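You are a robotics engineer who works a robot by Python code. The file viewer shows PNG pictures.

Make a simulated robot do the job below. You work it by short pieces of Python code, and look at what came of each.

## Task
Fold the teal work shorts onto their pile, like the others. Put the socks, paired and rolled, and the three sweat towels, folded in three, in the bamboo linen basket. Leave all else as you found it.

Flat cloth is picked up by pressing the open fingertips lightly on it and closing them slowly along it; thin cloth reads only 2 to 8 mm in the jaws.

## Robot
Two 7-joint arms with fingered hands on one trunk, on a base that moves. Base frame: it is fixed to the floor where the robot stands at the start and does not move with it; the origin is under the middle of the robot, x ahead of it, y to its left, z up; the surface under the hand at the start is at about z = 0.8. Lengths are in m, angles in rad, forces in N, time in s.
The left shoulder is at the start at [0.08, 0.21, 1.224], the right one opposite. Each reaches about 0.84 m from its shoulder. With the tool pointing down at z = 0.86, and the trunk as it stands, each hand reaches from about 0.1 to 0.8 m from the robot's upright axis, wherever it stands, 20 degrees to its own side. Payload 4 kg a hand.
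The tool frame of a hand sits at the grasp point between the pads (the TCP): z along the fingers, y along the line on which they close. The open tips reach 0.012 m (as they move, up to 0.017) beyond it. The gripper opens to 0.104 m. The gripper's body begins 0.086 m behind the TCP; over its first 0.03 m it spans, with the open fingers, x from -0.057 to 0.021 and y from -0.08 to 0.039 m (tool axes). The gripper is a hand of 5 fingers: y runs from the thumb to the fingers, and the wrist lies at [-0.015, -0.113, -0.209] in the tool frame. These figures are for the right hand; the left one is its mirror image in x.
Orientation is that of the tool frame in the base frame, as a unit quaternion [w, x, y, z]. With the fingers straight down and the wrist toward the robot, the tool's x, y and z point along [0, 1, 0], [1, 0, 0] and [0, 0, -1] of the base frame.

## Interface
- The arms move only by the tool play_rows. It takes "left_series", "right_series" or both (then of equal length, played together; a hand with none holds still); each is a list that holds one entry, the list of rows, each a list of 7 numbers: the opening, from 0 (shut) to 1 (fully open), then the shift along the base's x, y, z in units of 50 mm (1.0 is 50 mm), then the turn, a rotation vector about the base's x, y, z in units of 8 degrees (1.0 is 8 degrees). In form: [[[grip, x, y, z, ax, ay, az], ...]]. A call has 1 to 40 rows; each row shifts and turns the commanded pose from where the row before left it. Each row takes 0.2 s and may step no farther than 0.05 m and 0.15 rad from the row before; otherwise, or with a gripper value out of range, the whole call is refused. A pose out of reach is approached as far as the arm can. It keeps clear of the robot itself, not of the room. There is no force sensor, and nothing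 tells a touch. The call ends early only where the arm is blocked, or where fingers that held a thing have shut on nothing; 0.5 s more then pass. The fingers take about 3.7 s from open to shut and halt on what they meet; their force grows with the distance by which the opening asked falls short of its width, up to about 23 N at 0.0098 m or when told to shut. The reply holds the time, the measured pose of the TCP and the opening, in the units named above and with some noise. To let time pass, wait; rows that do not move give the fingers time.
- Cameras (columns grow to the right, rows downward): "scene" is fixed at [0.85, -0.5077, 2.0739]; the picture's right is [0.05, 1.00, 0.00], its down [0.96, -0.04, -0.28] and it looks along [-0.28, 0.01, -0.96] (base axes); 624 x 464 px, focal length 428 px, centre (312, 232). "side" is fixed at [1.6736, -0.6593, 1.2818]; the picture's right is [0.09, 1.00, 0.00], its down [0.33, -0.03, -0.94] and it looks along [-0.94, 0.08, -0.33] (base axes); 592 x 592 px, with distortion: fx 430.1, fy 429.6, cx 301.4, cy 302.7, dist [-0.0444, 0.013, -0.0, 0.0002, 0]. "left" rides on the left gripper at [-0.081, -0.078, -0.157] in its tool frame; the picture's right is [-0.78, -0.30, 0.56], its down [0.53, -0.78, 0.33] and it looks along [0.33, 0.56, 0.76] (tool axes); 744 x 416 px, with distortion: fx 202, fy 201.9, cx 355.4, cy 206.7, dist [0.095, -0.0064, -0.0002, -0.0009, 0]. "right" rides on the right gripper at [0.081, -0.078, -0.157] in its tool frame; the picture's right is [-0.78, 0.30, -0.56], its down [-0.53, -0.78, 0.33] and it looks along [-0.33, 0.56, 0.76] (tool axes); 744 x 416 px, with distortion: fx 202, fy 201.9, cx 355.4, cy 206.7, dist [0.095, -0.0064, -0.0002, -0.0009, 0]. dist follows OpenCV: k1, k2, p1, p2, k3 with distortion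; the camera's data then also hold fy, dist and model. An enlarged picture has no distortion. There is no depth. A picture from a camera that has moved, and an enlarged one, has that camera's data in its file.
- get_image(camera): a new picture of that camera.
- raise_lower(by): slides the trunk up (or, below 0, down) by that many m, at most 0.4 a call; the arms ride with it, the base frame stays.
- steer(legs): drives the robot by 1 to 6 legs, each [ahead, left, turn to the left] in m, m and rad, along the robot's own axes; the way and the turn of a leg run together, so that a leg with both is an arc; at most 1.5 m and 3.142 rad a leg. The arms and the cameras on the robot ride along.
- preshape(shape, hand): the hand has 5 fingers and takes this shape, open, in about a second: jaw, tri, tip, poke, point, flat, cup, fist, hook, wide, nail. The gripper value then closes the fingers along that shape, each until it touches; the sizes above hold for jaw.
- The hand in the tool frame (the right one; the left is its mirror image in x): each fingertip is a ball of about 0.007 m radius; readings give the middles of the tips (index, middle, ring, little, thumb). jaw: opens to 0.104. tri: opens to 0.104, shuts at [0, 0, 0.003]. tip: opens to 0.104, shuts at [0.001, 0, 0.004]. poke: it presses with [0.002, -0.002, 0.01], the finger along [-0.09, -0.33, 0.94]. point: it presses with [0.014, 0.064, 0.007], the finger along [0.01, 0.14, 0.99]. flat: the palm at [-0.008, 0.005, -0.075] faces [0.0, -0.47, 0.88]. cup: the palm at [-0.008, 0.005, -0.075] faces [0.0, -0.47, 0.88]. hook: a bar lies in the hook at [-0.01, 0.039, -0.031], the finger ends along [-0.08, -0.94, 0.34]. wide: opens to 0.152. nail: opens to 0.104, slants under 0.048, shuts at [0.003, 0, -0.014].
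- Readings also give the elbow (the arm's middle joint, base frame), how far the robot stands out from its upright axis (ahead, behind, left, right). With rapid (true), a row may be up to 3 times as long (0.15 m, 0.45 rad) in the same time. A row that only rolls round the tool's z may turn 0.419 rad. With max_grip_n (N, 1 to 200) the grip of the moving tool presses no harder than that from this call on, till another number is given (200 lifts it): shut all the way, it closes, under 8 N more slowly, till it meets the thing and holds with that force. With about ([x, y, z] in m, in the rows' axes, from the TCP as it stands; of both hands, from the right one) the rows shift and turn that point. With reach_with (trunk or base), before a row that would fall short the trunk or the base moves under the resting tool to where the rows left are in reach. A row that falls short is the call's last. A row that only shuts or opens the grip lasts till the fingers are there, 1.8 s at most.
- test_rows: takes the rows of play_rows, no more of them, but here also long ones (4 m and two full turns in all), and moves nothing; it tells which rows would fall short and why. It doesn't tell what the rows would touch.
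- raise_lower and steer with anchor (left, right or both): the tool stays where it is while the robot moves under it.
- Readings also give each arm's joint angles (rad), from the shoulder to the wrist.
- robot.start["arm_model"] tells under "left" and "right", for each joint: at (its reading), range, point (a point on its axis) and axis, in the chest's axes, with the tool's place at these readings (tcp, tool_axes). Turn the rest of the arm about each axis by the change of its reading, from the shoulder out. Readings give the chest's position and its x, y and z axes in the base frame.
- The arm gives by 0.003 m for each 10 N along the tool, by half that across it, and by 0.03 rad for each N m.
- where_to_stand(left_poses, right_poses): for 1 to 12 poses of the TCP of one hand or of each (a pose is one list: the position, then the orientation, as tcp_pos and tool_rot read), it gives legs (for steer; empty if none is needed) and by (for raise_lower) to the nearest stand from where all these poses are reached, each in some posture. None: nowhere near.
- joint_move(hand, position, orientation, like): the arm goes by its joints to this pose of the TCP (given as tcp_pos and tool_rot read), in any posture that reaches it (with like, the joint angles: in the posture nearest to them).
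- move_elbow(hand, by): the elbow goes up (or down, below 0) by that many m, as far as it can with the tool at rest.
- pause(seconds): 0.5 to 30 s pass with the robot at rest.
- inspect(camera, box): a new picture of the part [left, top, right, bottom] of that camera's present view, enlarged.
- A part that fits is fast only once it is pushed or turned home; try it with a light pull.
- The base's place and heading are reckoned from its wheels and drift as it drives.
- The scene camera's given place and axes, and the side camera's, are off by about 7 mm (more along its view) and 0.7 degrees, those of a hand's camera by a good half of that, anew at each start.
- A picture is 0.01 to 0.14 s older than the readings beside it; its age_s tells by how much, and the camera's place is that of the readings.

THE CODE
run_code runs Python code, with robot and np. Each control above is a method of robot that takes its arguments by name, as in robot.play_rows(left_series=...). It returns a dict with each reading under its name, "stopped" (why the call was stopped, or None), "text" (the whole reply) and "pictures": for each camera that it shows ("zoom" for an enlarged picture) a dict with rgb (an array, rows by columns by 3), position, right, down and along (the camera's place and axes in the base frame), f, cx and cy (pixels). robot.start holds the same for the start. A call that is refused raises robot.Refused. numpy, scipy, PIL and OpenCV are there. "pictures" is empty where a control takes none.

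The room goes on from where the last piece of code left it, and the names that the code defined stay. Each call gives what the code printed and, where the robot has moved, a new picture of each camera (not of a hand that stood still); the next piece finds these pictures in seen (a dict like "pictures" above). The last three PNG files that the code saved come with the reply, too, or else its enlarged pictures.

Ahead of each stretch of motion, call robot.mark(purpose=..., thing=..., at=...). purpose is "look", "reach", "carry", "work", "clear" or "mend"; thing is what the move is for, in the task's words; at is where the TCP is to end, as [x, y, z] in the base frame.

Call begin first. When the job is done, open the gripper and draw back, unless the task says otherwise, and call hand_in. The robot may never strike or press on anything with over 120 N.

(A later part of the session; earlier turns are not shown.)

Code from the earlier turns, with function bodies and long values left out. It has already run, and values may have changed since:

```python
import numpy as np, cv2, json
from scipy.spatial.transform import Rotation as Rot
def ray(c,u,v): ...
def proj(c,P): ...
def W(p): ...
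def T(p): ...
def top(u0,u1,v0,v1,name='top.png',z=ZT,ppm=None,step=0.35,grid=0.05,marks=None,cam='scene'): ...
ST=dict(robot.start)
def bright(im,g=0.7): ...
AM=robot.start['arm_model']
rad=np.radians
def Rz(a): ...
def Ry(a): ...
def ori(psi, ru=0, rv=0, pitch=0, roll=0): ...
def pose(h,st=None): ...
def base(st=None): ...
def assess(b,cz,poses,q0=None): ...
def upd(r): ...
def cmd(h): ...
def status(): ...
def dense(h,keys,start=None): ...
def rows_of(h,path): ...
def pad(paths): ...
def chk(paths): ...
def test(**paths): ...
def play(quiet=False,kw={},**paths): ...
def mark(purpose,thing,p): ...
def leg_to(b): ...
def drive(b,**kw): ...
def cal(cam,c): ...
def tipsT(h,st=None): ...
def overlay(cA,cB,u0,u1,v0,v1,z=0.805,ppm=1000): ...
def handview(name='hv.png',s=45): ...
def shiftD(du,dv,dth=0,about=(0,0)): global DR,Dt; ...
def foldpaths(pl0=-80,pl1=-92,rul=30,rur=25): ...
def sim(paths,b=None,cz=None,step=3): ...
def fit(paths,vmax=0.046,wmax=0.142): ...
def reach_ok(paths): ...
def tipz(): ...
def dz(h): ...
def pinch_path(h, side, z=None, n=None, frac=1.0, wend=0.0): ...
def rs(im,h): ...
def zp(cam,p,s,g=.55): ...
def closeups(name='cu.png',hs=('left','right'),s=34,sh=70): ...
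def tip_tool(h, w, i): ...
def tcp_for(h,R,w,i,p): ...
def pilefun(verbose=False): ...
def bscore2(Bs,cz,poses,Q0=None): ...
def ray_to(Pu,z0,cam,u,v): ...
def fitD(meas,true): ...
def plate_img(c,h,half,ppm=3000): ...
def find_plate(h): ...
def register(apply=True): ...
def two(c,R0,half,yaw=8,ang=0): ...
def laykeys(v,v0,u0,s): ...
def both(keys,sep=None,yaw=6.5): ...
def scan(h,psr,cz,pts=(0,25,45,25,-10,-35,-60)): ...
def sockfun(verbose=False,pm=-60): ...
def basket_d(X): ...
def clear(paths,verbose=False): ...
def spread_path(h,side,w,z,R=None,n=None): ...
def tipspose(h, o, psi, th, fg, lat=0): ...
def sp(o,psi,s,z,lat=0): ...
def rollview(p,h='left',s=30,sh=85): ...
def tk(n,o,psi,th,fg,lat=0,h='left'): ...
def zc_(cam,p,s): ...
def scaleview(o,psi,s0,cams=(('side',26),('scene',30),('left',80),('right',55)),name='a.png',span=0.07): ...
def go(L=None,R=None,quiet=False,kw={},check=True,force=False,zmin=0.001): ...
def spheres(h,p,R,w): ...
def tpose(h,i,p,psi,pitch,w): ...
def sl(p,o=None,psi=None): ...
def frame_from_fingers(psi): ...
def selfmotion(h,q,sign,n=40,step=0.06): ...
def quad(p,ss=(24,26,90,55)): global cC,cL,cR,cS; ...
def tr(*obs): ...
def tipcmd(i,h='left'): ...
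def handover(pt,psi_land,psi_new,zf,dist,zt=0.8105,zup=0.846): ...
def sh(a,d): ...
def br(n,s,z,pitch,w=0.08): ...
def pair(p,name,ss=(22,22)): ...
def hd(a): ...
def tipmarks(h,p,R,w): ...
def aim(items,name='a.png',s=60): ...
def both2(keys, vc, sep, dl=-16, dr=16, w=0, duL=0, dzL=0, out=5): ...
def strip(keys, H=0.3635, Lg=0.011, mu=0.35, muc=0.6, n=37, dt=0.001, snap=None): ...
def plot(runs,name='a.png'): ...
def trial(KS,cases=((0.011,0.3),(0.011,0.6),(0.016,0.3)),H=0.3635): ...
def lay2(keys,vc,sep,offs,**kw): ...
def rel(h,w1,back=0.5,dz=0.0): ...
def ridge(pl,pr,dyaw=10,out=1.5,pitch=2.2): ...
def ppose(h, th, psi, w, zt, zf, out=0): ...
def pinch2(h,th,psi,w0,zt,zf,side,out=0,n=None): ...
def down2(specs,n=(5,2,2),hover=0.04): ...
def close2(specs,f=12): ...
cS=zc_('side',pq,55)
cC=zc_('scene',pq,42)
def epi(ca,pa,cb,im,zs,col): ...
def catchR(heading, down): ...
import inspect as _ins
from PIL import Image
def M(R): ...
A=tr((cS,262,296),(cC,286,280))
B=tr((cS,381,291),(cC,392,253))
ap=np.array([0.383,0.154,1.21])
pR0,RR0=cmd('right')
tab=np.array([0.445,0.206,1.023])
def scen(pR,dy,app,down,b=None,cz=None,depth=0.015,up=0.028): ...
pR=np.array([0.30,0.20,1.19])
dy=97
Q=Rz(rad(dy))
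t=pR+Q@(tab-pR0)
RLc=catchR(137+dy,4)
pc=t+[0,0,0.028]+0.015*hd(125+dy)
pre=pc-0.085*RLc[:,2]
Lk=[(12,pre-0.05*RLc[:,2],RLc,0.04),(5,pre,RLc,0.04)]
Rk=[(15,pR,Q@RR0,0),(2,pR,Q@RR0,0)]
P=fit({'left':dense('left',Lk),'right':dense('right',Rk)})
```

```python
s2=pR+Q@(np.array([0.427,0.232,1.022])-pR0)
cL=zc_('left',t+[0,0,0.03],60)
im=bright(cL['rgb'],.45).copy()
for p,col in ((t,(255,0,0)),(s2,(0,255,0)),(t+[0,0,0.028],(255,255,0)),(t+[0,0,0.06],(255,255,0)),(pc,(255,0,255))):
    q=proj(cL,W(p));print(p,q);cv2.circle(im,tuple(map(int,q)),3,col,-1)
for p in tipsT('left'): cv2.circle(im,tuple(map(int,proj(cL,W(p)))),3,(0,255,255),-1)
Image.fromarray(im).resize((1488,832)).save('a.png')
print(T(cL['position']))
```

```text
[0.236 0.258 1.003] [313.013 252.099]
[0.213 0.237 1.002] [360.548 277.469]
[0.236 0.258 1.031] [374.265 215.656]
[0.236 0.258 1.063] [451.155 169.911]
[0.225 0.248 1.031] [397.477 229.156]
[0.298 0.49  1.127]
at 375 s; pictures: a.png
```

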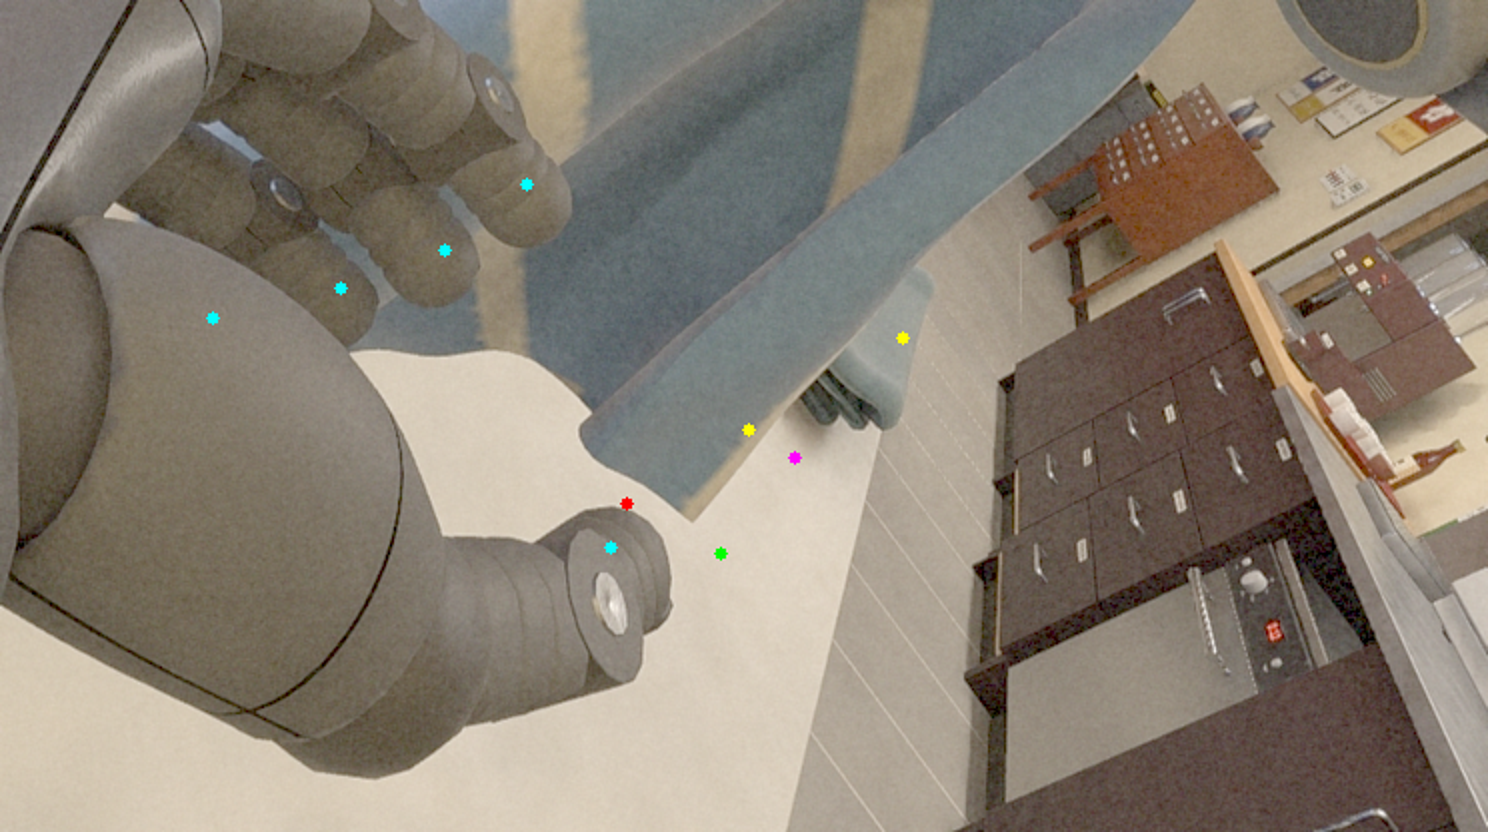

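```python
print('side px of t',proj(cS,W(t)),'scene px',proj(cC,W(t)))
def onz(c,x,y,z):
    o,d=ray(c,x,y);o=T(o);d=T(ray(c,x,y)[0]+d)-o;return o+d*(z-o[2])/d[2]
for z in (0.995,1.0,1.003,1.008,1.013):
    a=onz(cL,(583+8)/2,(435-25)/2,z);b=onz(cL,(692+8)/2,(520-25)/2,z-0.001)
    apx=pR+Q@(ap-pR0)
    print(z,a,b,round(np.linalg.norm(a-b),3),round(np.linalg.norm(a-apx),3),round(np.degrees(np.arctan2(*(a-b)[[1,0]]))),proj(cS,W(a)),proj(cC,W(a)))
print(tr((cS,287,470),(cC,848-592,428)))
```

```text
side px of t [292.163 298.45 ] scene px [311.478 231.753]
0.995 [0.249 0.231 0.995] [0.218 0.211 0.994] 0.037 0.202 32 [237.373 314.255] [255.878 238.904]
1.0 [0.251 0.241 1.   ] [0.221 0.222 0.999] 0.036 0.199 32 [255.55  307.591] [272.579 246.062]
1.003 [0.252 0.246 1.003] [0.223 0.228 1.002] 0.035 0.197 32 [266.554 303.556] [282.691 250.396]
1.008 [0.254 0.256 1.008] [0.226 0.239 1.007] 0.034 0.194 32 [285.061 296.77 ] [299.7   257.686]
1.013 [0.256 0.266 1.013] [0.229 0.249 1.012] 0.032 0.192 32 [303.779 289.907] [316.906 265.061]
(array([0.338, 0.272, 0.939]), [0.0025, 0.0025])
at 375 s; pictures: none, as the robot has not moved
```

```python
pc=np.array([0.2414,0.2255,1.026]);RLc=catchR(236,4)
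mark('reach','blue sweat towel',pc)
go(L=[(3,pc-0.04*RLc[:,2]+[0,0.003,0],RLc,0.04),(4,pc,RLc,0.04)])
cL=zc_('left',pc,50);cS=zc_('side',pc,45);cC=zc_('scene',pc,36);cR=zc_('right',pc,40)
Image.fromarray(bright(cL['rgb'],.45)).resize((1488,832)).save('b.png')
Image.fromarray(np.hstack([bright(cS['rgb'],.45),np.pad(bright(cC['rgb'],.45),((0,128),(0,0),(0,0)))])).save('a.png')
```

```text
left p [0.24  0.226 1.026] err mm [-1.1 -0.   0.5] ang 0.3 w 0.0393 q [0.37, 0.414, -0.684, 1.312, 1.752, -1.323, 0.042]
right p [0.3   0.199 1.19 ] err mm [-0.2 -0.6  0. ] ang 0.3 w 0.008 q [0.639, 1.431, -1.012, 1.278, 2.128, -1.658, -1.033]
base [-0.183  0.252  4.882] cz 1.269 t 376.6 stopped None
at 380 s; pictures: scene, left, side, b.png, a.png
```

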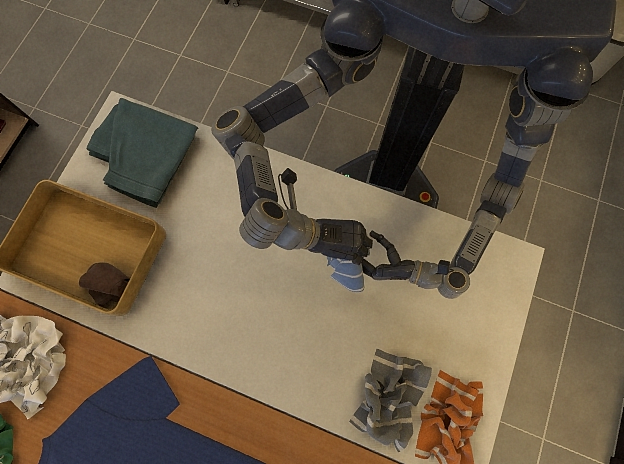

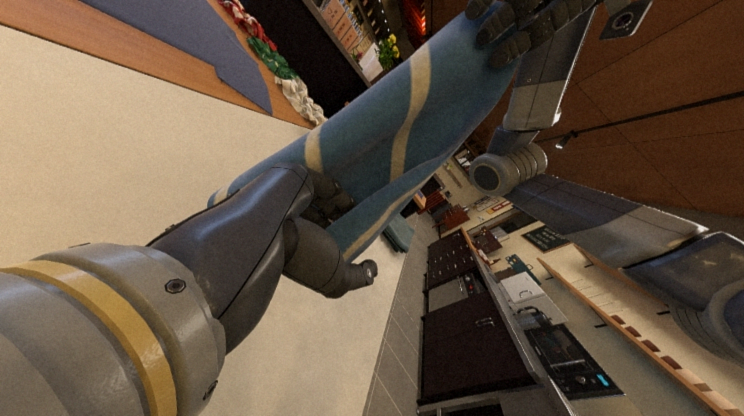

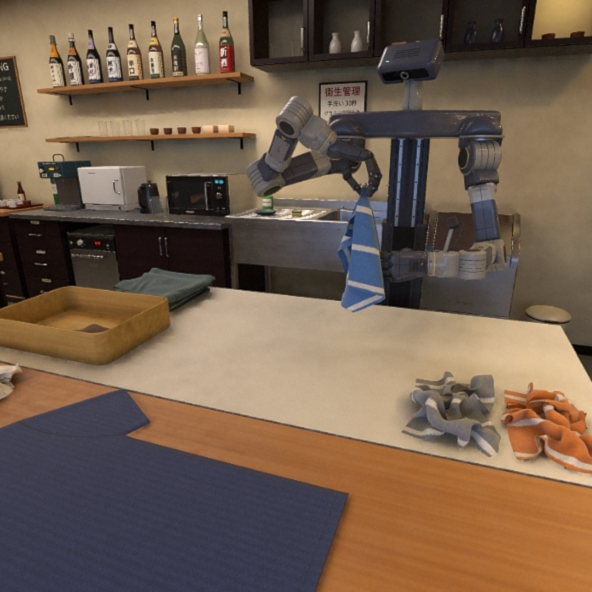

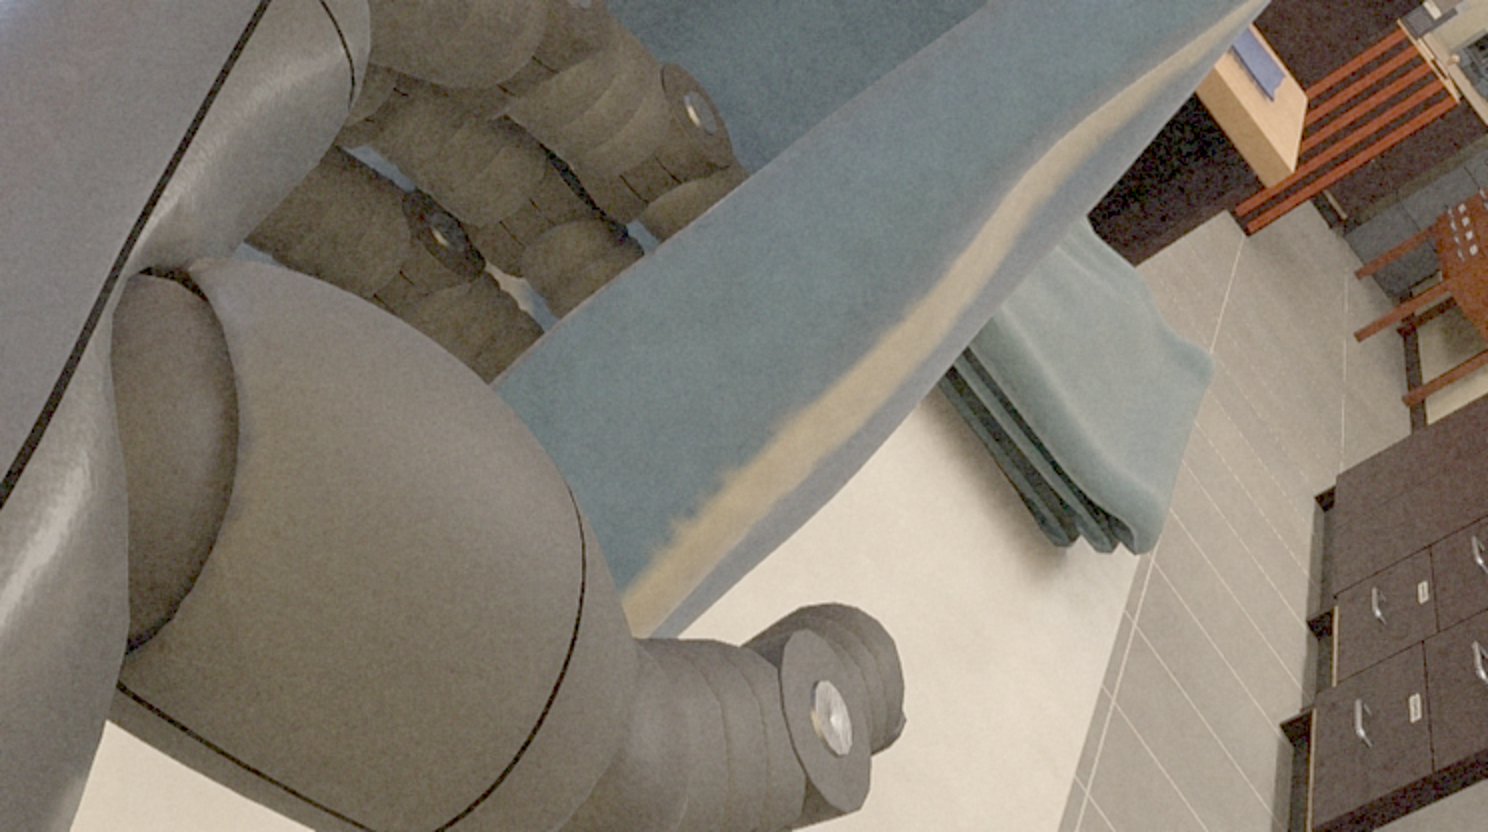

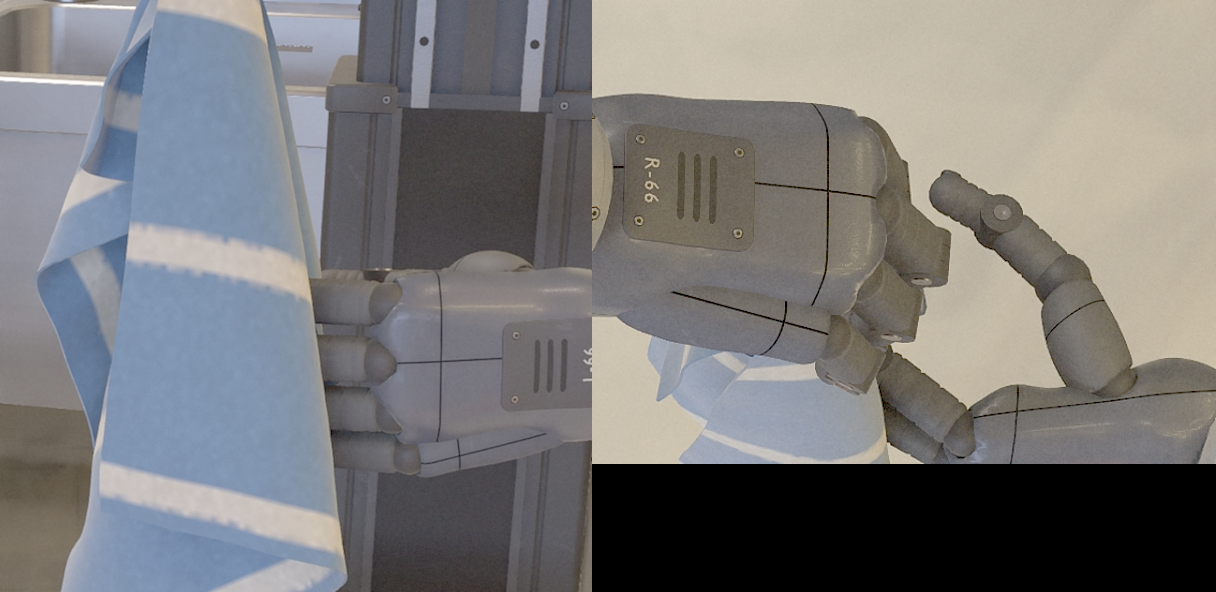

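```python
def rayT(c,x,y):
    o,d=ray(c,x,y);return T(o),T(o+d)-T(o)
o,d1=rayT(cL,(500+10)/2,(380-30)/2);_,d2=rayT(cL,(750+10)/2,(178-30)/2);n=np.cross(d1,d2)
os_,ds=rayT(cS,319,272);pt=os_+ds*((o-os_)@n)/(ds@n);pl,Rl=pose('left');print(pt,Rl.T@(pt-pl))
print([proj(cS,W(p)) for p in tipsT('left')])
print([proj(cL,W(p))*2 for p in tipsT('left')],proj(cL,W(pl+Rl@[0,0,0.003]))*2)
# the crease in the plane of the thumb, for a few sideways places
for y in (-0.005,0,0.005,0.01,0.015,0.02):
    A_=np.array([n@Rl[:,2]]);z=((o-pl)@n-y*(Rl[:,1]@n))/(Rl[:,2]@n);p=pl+Rl@[0,y,z];print(y,round(z,4),proj(cS,W(p)))
```

```text
[0.265 0.239 1.043] [-0.015  0.012 -0.026]
[array([237.285, 290.446]), array([238.874, 331.526]), array([243.234, 374.809]), array([264.567, 416.287]), array([334.432, 288.798])]
[array([738.807, 220.18 ]), array([639.633, 299.137]), array([515.434, 343.206]), array([363.849, 377.708]), array([838.494, 653.777])] [765.998 434.655]
-0.005 -0.0471 [389.026 308.929]
0 -0.0405 [367.65  308.724]
0.005 -0.0339 [346.366 308.52 ]
0.01 -0.0273 [325.173 308.317]
0.015 -0.0207 [304.07  308.115]
0.02 -0.0141 [283.057 307.914]
at 380 s; pictures: none, as the robot has not moved
```

```python
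pc2=pc+RLc@[0,0.004,-0.007]
mark('work','blue sweat towel',pc2)
go(L=[(3,pc2,RLc,0.028),(7,pc2,RLc,0.0),(2,pc2,RLc,0.0)],kw=dict(max_grip_n=12))
cL=zc_('left',pc,50)
Image.fromarray(bright(cL['rgb'],.45)).resize((1488,832)).save('b.png')
```

```text
left p [0.248 0.23  1.027] err mm [-0.9  0.8  0.1] ang 0.3 w 0.0071 q [0.363, 0.438, -0.675, 1.283, 1.766, -1.33, 0.035]
right p [0.3  0.2  1.19] err mm [ 0.  -0.5 -0.1] ang 0.3 w 0.008 q [0.639, 1.431, -1.012, 1.278, 2.128, -1.658, -1.033]
base [-0.183  0.252  4.882] cz 1.269 t 383.9 stopped None
at 385 s; pictures: scene, left, side, b.png
```

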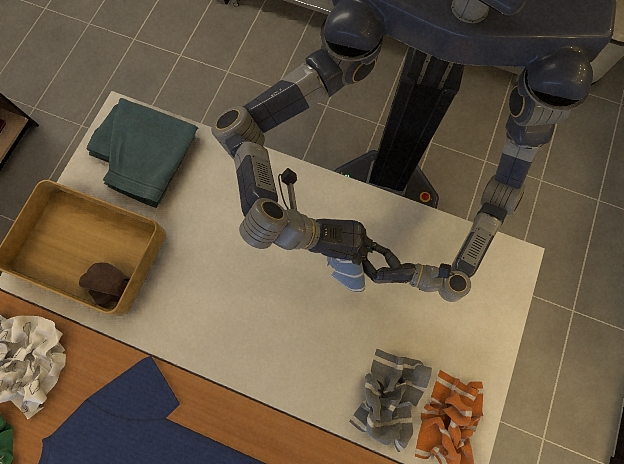

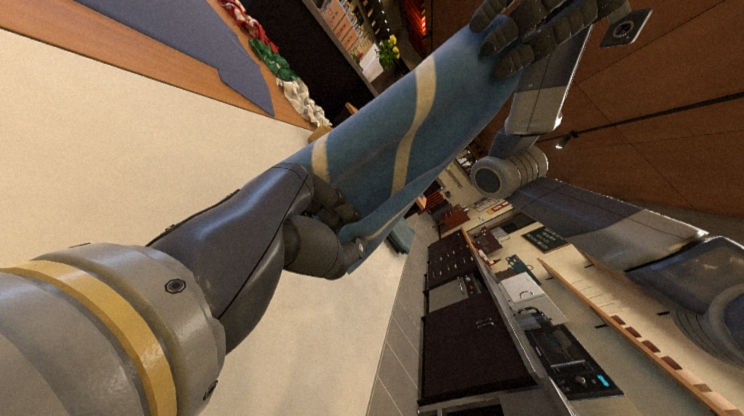

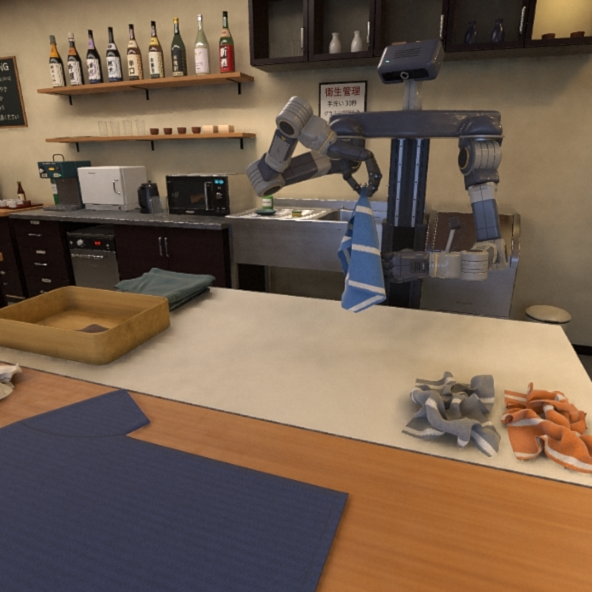

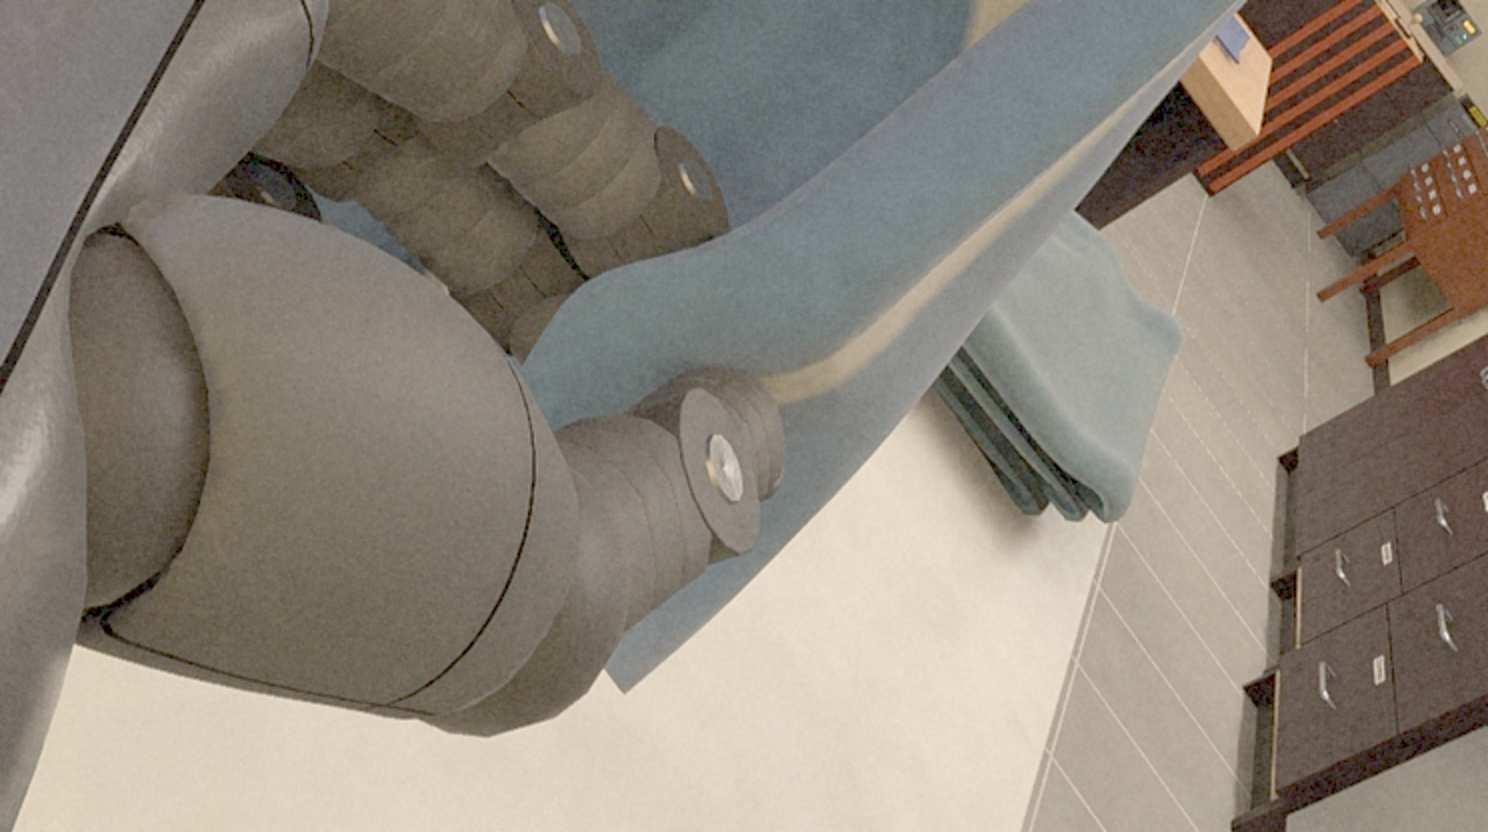

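```python
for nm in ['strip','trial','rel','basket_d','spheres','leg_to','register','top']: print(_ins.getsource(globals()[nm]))
from scipy.spatial.transform import Slerp
pL0,RL0=cmd('left');pR0,RR0=cmd('right')
def swing(pRe,ps,sep=0.183,pt=0,n=20,lead=1.0,bulge=0.0):
    Rb=Rz(rad(ps));RLe=Rb@Ry(rad(-pt))@ori(-16,ru=-5);RRe=Rb@Ry(rad(-pt))@ori(16,ru=5)
    d0=pL0-pR0;d1=Rb@np.array([0,sep,0]);ax=np.cross(d0,d1);an=np.arctan2(np.linalg.norm(ax),d0@d1);ax/=np.linalg.norm(ax)
    sl=Slerp([0,1],Rot.from_matrix([RL0,RLe]));sr=Slerp([0,1],Rot.from_matrix([RR0,RRe]))
    L=[];R=[]
    for i in range(1,n+1):
        f=i/n;f=0.5*f+0.5*(3*f*f-2*f**3);p=pR0+f*(np.array(pRe)-pR0)
        d=Rot.from_rotvec(ax*an*f).apply(d0/np.linalg.norm(d0))*(np.linalg.norm(d0)+f*(sep-np.linalg.norm(d0)))
        L.append((p+d,sl(f**lead).as_matrix(),0));R.append((p,sr(f).as_matrix(),0))
    return fit({'left':L,'right':R})
for lead in (1.0,1.3):
    P=swing([0.36,0.2,1.16],4.9,lead=lead);print(len(P['left']),np.round(clear(P)[0],3))
sim(P)
```

```text
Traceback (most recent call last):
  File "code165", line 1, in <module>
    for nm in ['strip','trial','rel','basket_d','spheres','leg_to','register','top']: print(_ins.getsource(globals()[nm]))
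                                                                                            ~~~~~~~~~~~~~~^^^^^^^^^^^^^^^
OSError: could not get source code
at 385 s; pictures: none, as the robot has not moved
```

```python
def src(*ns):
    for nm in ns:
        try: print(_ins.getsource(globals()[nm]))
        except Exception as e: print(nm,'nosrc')
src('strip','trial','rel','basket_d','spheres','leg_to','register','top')
from scipy.spatial.transform import Slerp
pL0,RL0=cmd('left');pR0,RR0=cmd('right')
def swing(pRe,ps,sep=0.183,pt=0,n=20,lead=1.0,bulge=0.0):
    Rb=Rz(rad(ps));RLe=Rb@Ry(rad(-pt))@ori(-16,ru=-5);RRe=Rb@Ry(rad(-pt))@ori(16,ru=5)
    d0=pL0-pR0;d1=Rb@np.array([0,sep,0]);ax=np.cross(d0,d1);an=np.arctan2(np.linalg.norm(ax),d0@d1);ax/=np.linalg.norm(ax)
    sl=Slerp([0,1],Rot.from_matrix([RL0,RLe]));sr=Slerp([0,1],Rot.from_matrix([RR0,RRe]))
    L=[];R=[]
    for i in range(1,n+1):
        f=i/n;f=0.5*f+0.5*(3*f*f-2*f**3);p=pR0+f*(np.array(pRe)-pR0)
        d=Rot.from_rotvec(ax*an*f).apply(d0/np.linalg.norm(d0))*(np.linalg.norm(d0)+f*(sep-np.linalg.norm(d0)))
        L.append((p+d,sl(f**lead).as_matrix(),0));R.append((p,sr(f).as_matrix(),0))
    return fit({'left':L,'right':R})
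for lead in (1.0,1.3):
    P=swing([0.36,0.2,1.16],4.9,lead=lead);print(len(P['left']),np.round(clear(P)[0],3))
sim(P)
```

```text
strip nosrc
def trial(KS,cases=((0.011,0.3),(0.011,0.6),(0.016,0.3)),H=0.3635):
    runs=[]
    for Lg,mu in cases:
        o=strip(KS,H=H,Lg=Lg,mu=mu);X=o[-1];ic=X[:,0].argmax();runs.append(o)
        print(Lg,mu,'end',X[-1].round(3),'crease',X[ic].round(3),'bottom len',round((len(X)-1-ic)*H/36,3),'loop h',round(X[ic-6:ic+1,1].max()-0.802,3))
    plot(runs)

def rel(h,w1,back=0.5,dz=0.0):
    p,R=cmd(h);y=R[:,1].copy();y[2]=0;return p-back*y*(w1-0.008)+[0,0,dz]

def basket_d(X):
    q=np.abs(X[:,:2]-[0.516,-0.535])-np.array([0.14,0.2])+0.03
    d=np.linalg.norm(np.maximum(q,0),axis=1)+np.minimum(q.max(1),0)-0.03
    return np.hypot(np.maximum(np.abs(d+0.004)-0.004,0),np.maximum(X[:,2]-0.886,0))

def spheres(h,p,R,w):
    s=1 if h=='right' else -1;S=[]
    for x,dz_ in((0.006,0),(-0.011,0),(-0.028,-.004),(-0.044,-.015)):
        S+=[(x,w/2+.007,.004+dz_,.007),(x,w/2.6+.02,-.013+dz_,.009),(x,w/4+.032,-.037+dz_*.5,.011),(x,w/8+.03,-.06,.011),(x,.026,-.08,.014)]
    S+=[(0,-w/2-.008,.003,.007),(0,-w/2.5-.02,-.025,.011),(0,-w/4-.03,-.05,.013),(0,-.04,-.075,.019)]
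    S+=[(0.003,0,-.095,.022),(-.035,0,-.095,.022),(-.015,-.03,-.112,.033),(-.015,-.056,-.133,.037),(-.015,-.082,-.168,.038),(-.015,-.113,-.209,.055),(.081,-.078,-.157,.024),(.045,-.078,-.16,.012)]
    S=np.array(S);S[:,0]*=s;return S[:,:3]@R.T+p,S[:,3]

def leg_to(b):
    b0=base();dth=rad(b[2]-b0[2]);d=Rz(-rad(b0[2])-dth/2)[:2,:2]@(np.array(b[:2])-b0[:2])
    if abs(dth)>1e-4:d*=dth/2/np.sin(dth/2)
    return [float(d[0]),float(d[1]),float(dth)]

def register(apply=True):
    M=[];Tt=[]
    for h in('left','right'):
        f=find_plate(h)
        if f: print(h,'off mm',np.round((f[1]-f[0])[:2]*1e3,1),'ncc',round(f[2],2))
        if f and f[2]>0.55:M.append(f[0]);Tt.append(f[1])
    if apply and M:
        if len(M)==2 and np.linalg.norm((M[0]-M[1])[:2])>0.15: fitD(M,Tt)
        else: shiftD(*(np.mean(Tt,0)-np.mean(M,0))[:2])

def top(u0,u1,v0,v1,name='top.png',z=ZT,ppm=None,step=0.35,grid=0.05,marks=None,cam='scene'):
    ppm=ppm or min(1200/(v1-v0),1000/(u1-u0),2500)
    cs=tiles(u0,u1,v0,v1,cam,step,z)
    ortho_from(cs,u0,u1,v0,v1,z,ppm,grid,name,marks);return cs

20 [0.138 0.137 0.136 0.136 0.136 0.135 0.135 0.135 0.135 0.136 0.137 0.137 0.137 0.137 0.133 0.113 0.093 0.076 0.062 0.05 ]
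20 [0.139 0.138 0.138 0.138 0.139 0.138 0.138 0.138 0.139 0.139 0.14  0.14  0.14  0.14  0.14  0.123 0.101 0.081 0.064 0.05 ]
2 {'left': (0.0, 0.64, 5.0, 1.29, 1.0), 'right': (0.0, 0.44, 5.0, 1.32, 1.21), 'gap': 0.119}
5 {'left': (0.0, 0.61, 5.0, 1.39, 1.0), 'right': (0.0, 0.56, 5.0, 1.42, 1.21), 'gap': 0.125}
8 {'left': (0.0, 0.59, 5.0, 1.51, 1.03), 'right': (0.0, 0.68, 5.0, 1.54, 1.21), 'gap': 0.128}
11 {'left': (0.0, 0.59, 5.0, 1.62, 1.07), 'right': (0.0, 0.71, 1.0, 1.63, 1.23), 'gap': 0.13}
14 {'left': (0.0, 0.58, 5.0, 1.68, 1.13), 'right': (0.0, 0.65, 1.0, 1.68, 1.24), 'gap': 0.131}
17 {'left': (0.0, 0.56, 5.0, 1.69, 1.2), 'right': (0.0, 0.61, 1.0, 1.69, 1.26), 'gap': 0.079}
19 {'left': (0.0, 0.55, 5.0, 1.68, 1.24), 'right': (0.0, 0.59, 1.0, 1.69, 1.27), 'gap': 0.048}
at 385 s; pictures: none, as the robot has not moved
```

```python
P=swing([0.39,0.19,1.16],4.9,lead=1.1)
print(clear(P)[0].min(),reach_ok(P))
mark('work','blue sweat towel',P['left'][-1][0])
play(**P)
robot.pause(seconds=1.0)
mid=(cmd('left')[0]+cmd('right')[0])/2
quad(mid-[0,0,0.10],ss=(80,50,130,130))
```

```text
0.05007088852113433 True
left p [0.374 0.373 1.16 ] err mm [-0.4  0.7 -0.4] ang 0.3 w 0.007 q [0.408, 1.306, -0.89, 1.58, 0.89, -1.634, 0.586]
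right p [0.39  0.189 1.16 ] err mm [ 0.3 -0.7  0.2] ang 0.4 w 0.0074 q [0.728, 1.73, -1.372, 1.611, 1.384, -1.175, 0.705]
base [-0.183  0.252  4.882] cz 1.2687 t 389.5 stopped None
at 391 s; pictures: scene, right, left, side, a.png, b.png
```

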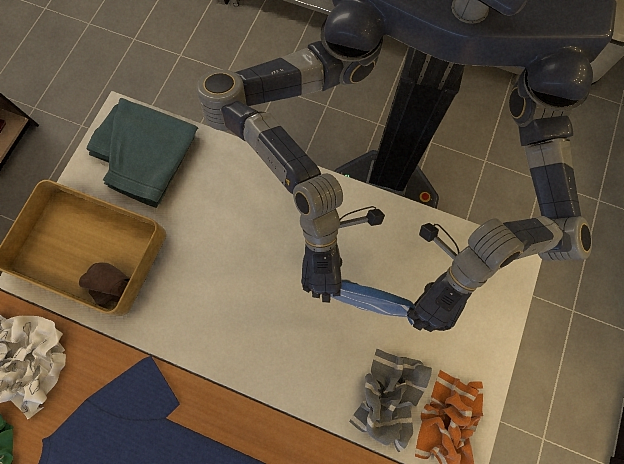

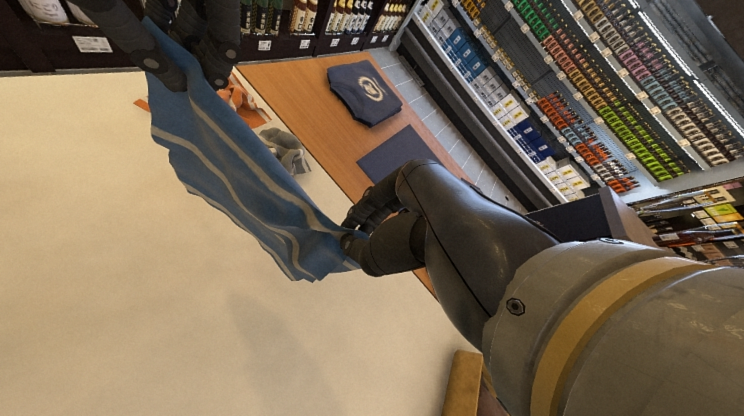

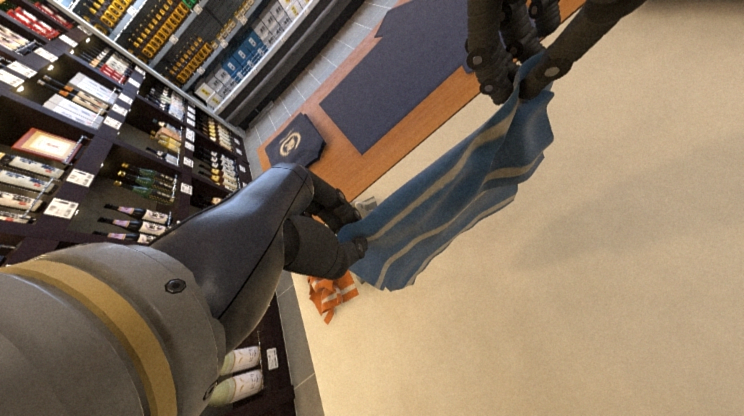

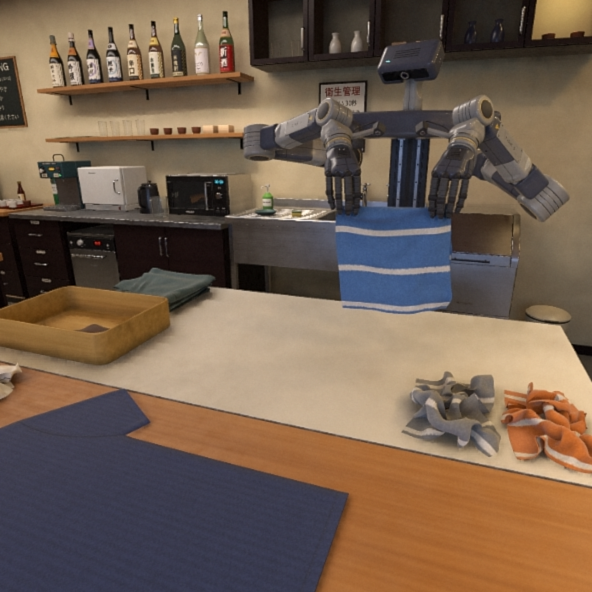

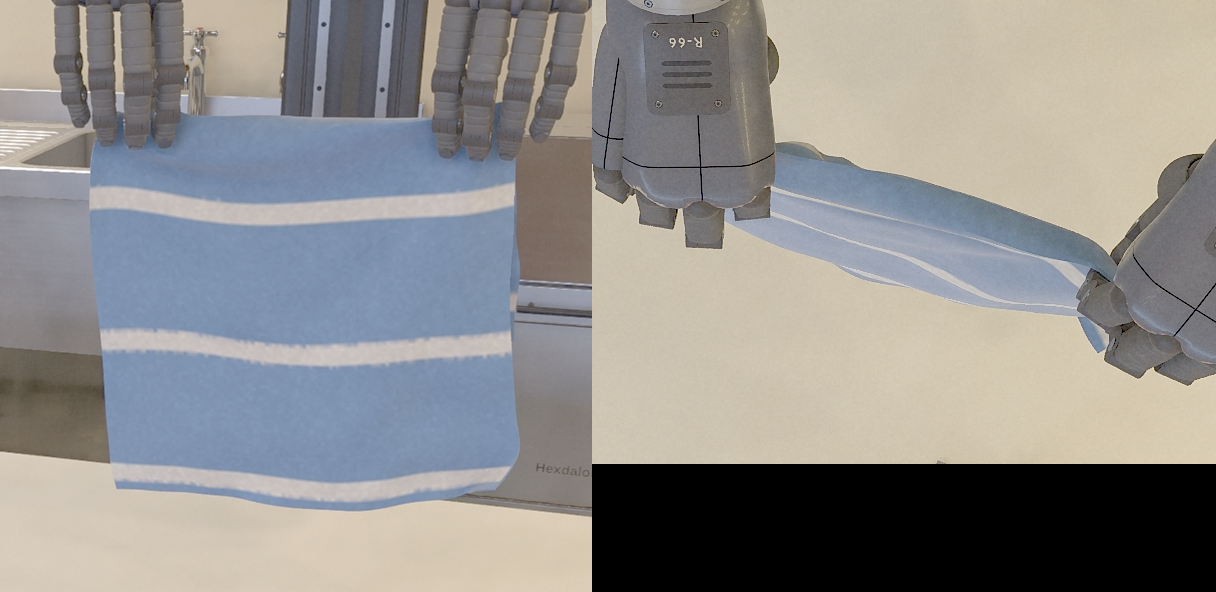

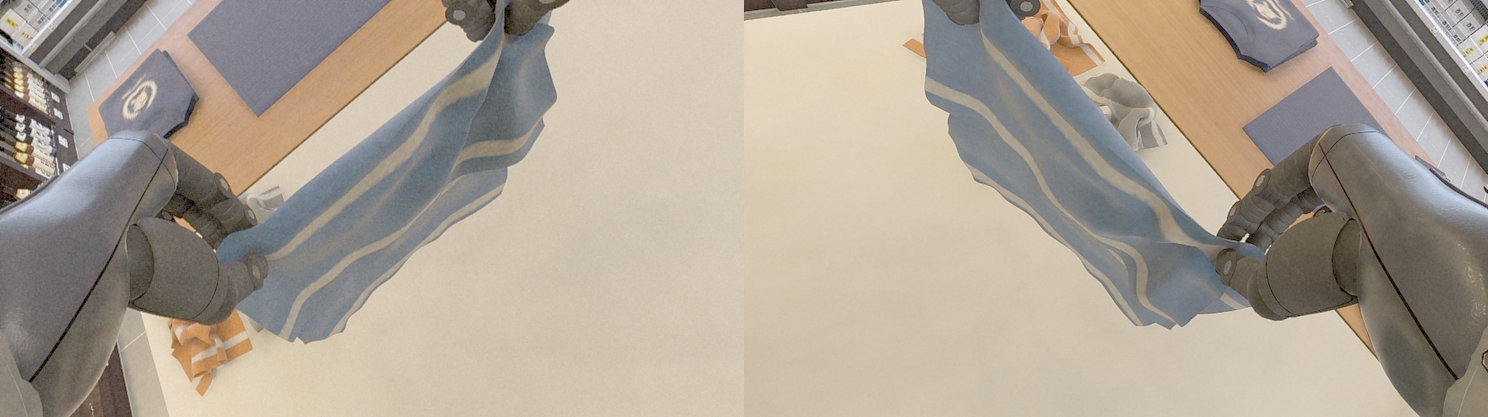

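```python
def onplane(c,x,y,p0,n):
    o,d=rayT(c,x,y);return o+d*((np.array(p0)-o)@n)/(d@n)
nrm=hd(4.9)
for nm,(x,y) in dict(BR=(117,488),BL=(497,489),Bm=(350,510),s3R=(92,197),s3L=(515,194),s3m=(280,214),s4R=(100,340),s4L=(511,343),s4m=(300,354),topm=(300,117),tipR=(166,148),tipL=(448,157)).items():
    print(nm,onplane(cS,x,y,mid,nrm))
print(tipsT('left')[0],tipsT('right')[0])
cL=zc_('left',cmd('right')[0]+[0,0.03,-0.09],70);cR=zc_('right',cmd('right')[0]+[0,0.03,-0.09],70)
Image.fromarray(bright(cL['rgb'],.45)).resize((1488,832)).save('a.png');Image.fromarray(bright(cR['rgb'],.45)).resize((1488,832)).save('b.png')
```

```text
BR [0.391 0.175 0.923]
BL [0.371 0.415 0.944]
Bm [0.378 0.327 0.922]
s3R [0.393 0.153 1.116]
s3L [0.372 0.405 1.129]
s3m [0.383 0.27  1.111]
s4R [0.393 0.161 1.024]
s4L [0.371 0.413 1.039]
s4m [0.382 0.288 1.023]
topm [0.382 0.278 1.17 ]
tipR [0.389 0.198 1.149]
tipL [0.375 0.365 1.149]
[0.383 0.366 1.157] [0.396 0.198 1.158]
at 391 s; pictures: a.png, b.png
```

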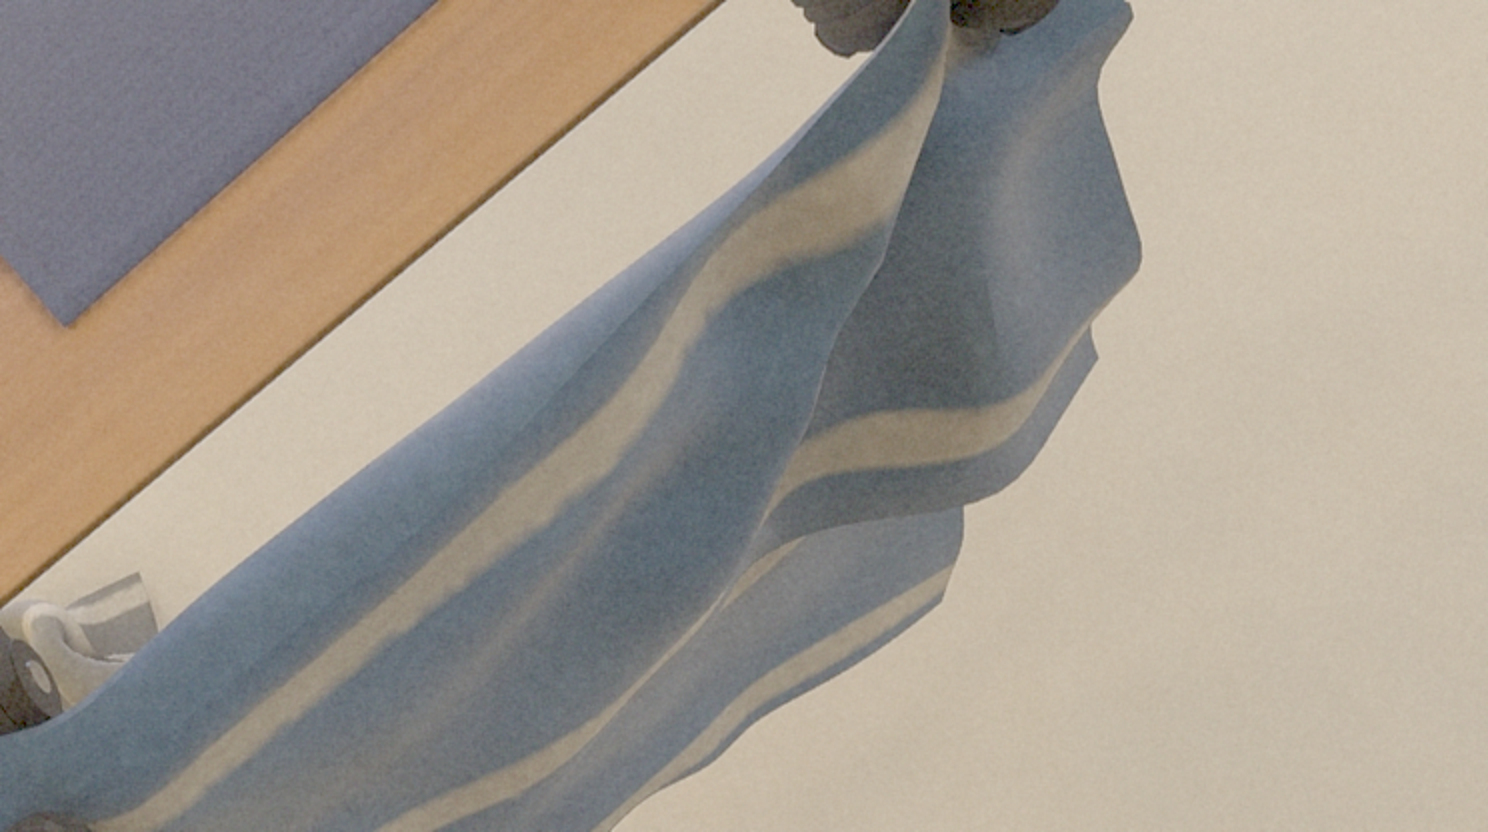

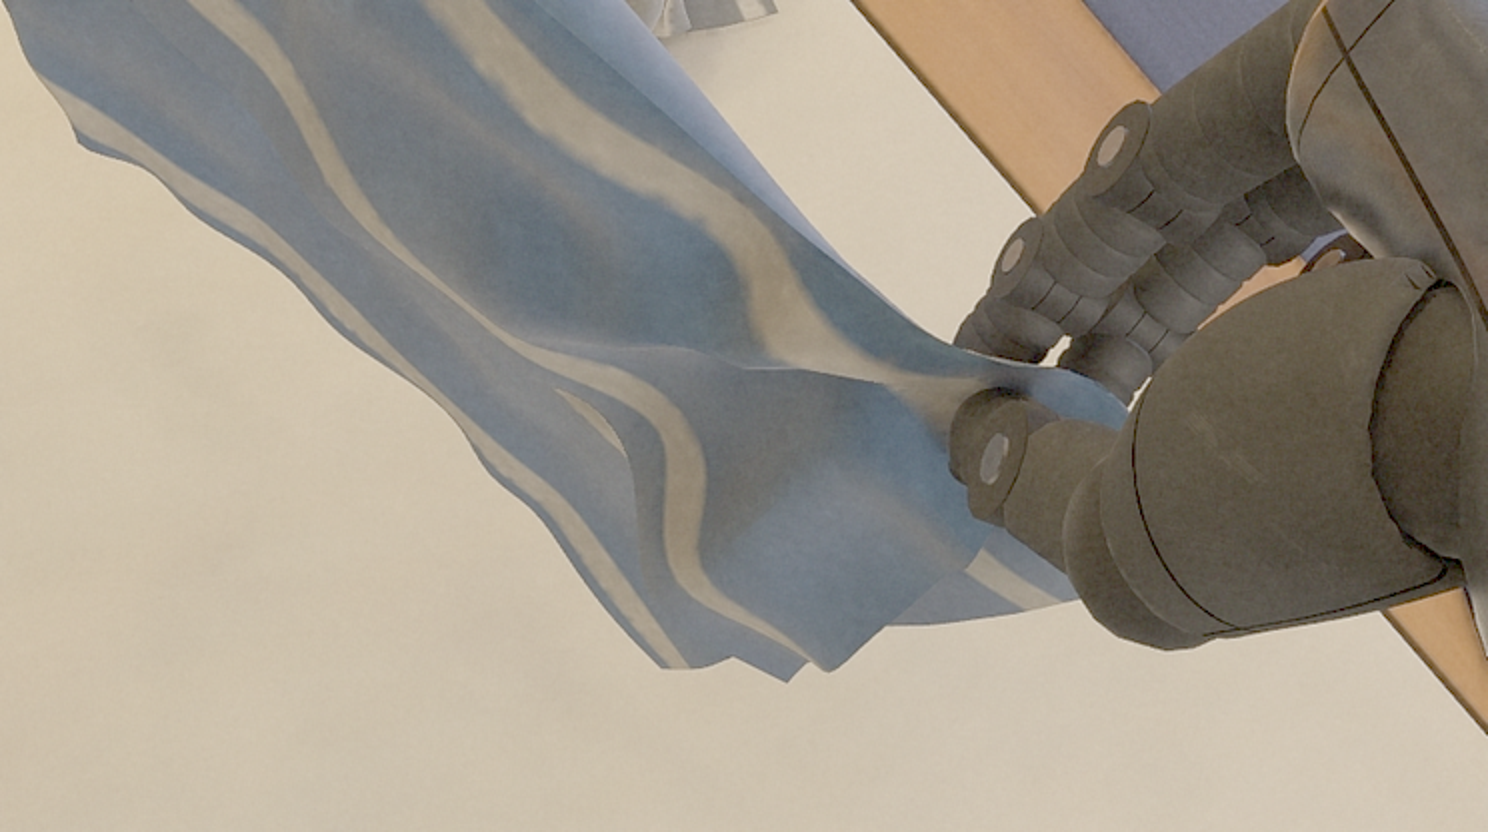

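```python
import time
print(globals().get('KS'));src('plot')
top(0.33,0.70,-0.78,-0.30,name='a.png',z=0.807,grid=0.02)
```

```text
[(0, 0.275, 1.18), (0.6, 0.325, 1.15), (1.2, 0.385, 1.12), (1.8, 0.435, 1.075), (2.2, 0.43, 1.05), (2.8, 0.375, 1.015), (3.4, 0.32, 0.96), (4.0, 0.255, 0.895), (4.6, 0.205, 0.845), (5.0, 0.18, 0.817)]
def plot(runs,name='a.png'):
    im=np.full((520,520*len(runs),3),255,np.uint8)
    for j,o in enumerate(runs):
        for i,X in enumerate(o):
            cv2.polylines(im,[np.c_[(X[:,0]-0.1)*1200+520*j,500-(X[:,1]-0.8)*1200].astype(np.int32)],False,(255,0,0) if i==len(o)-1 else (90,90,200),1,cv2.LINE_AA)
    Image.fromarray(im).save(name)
at 391 s; pictures: a.png
```

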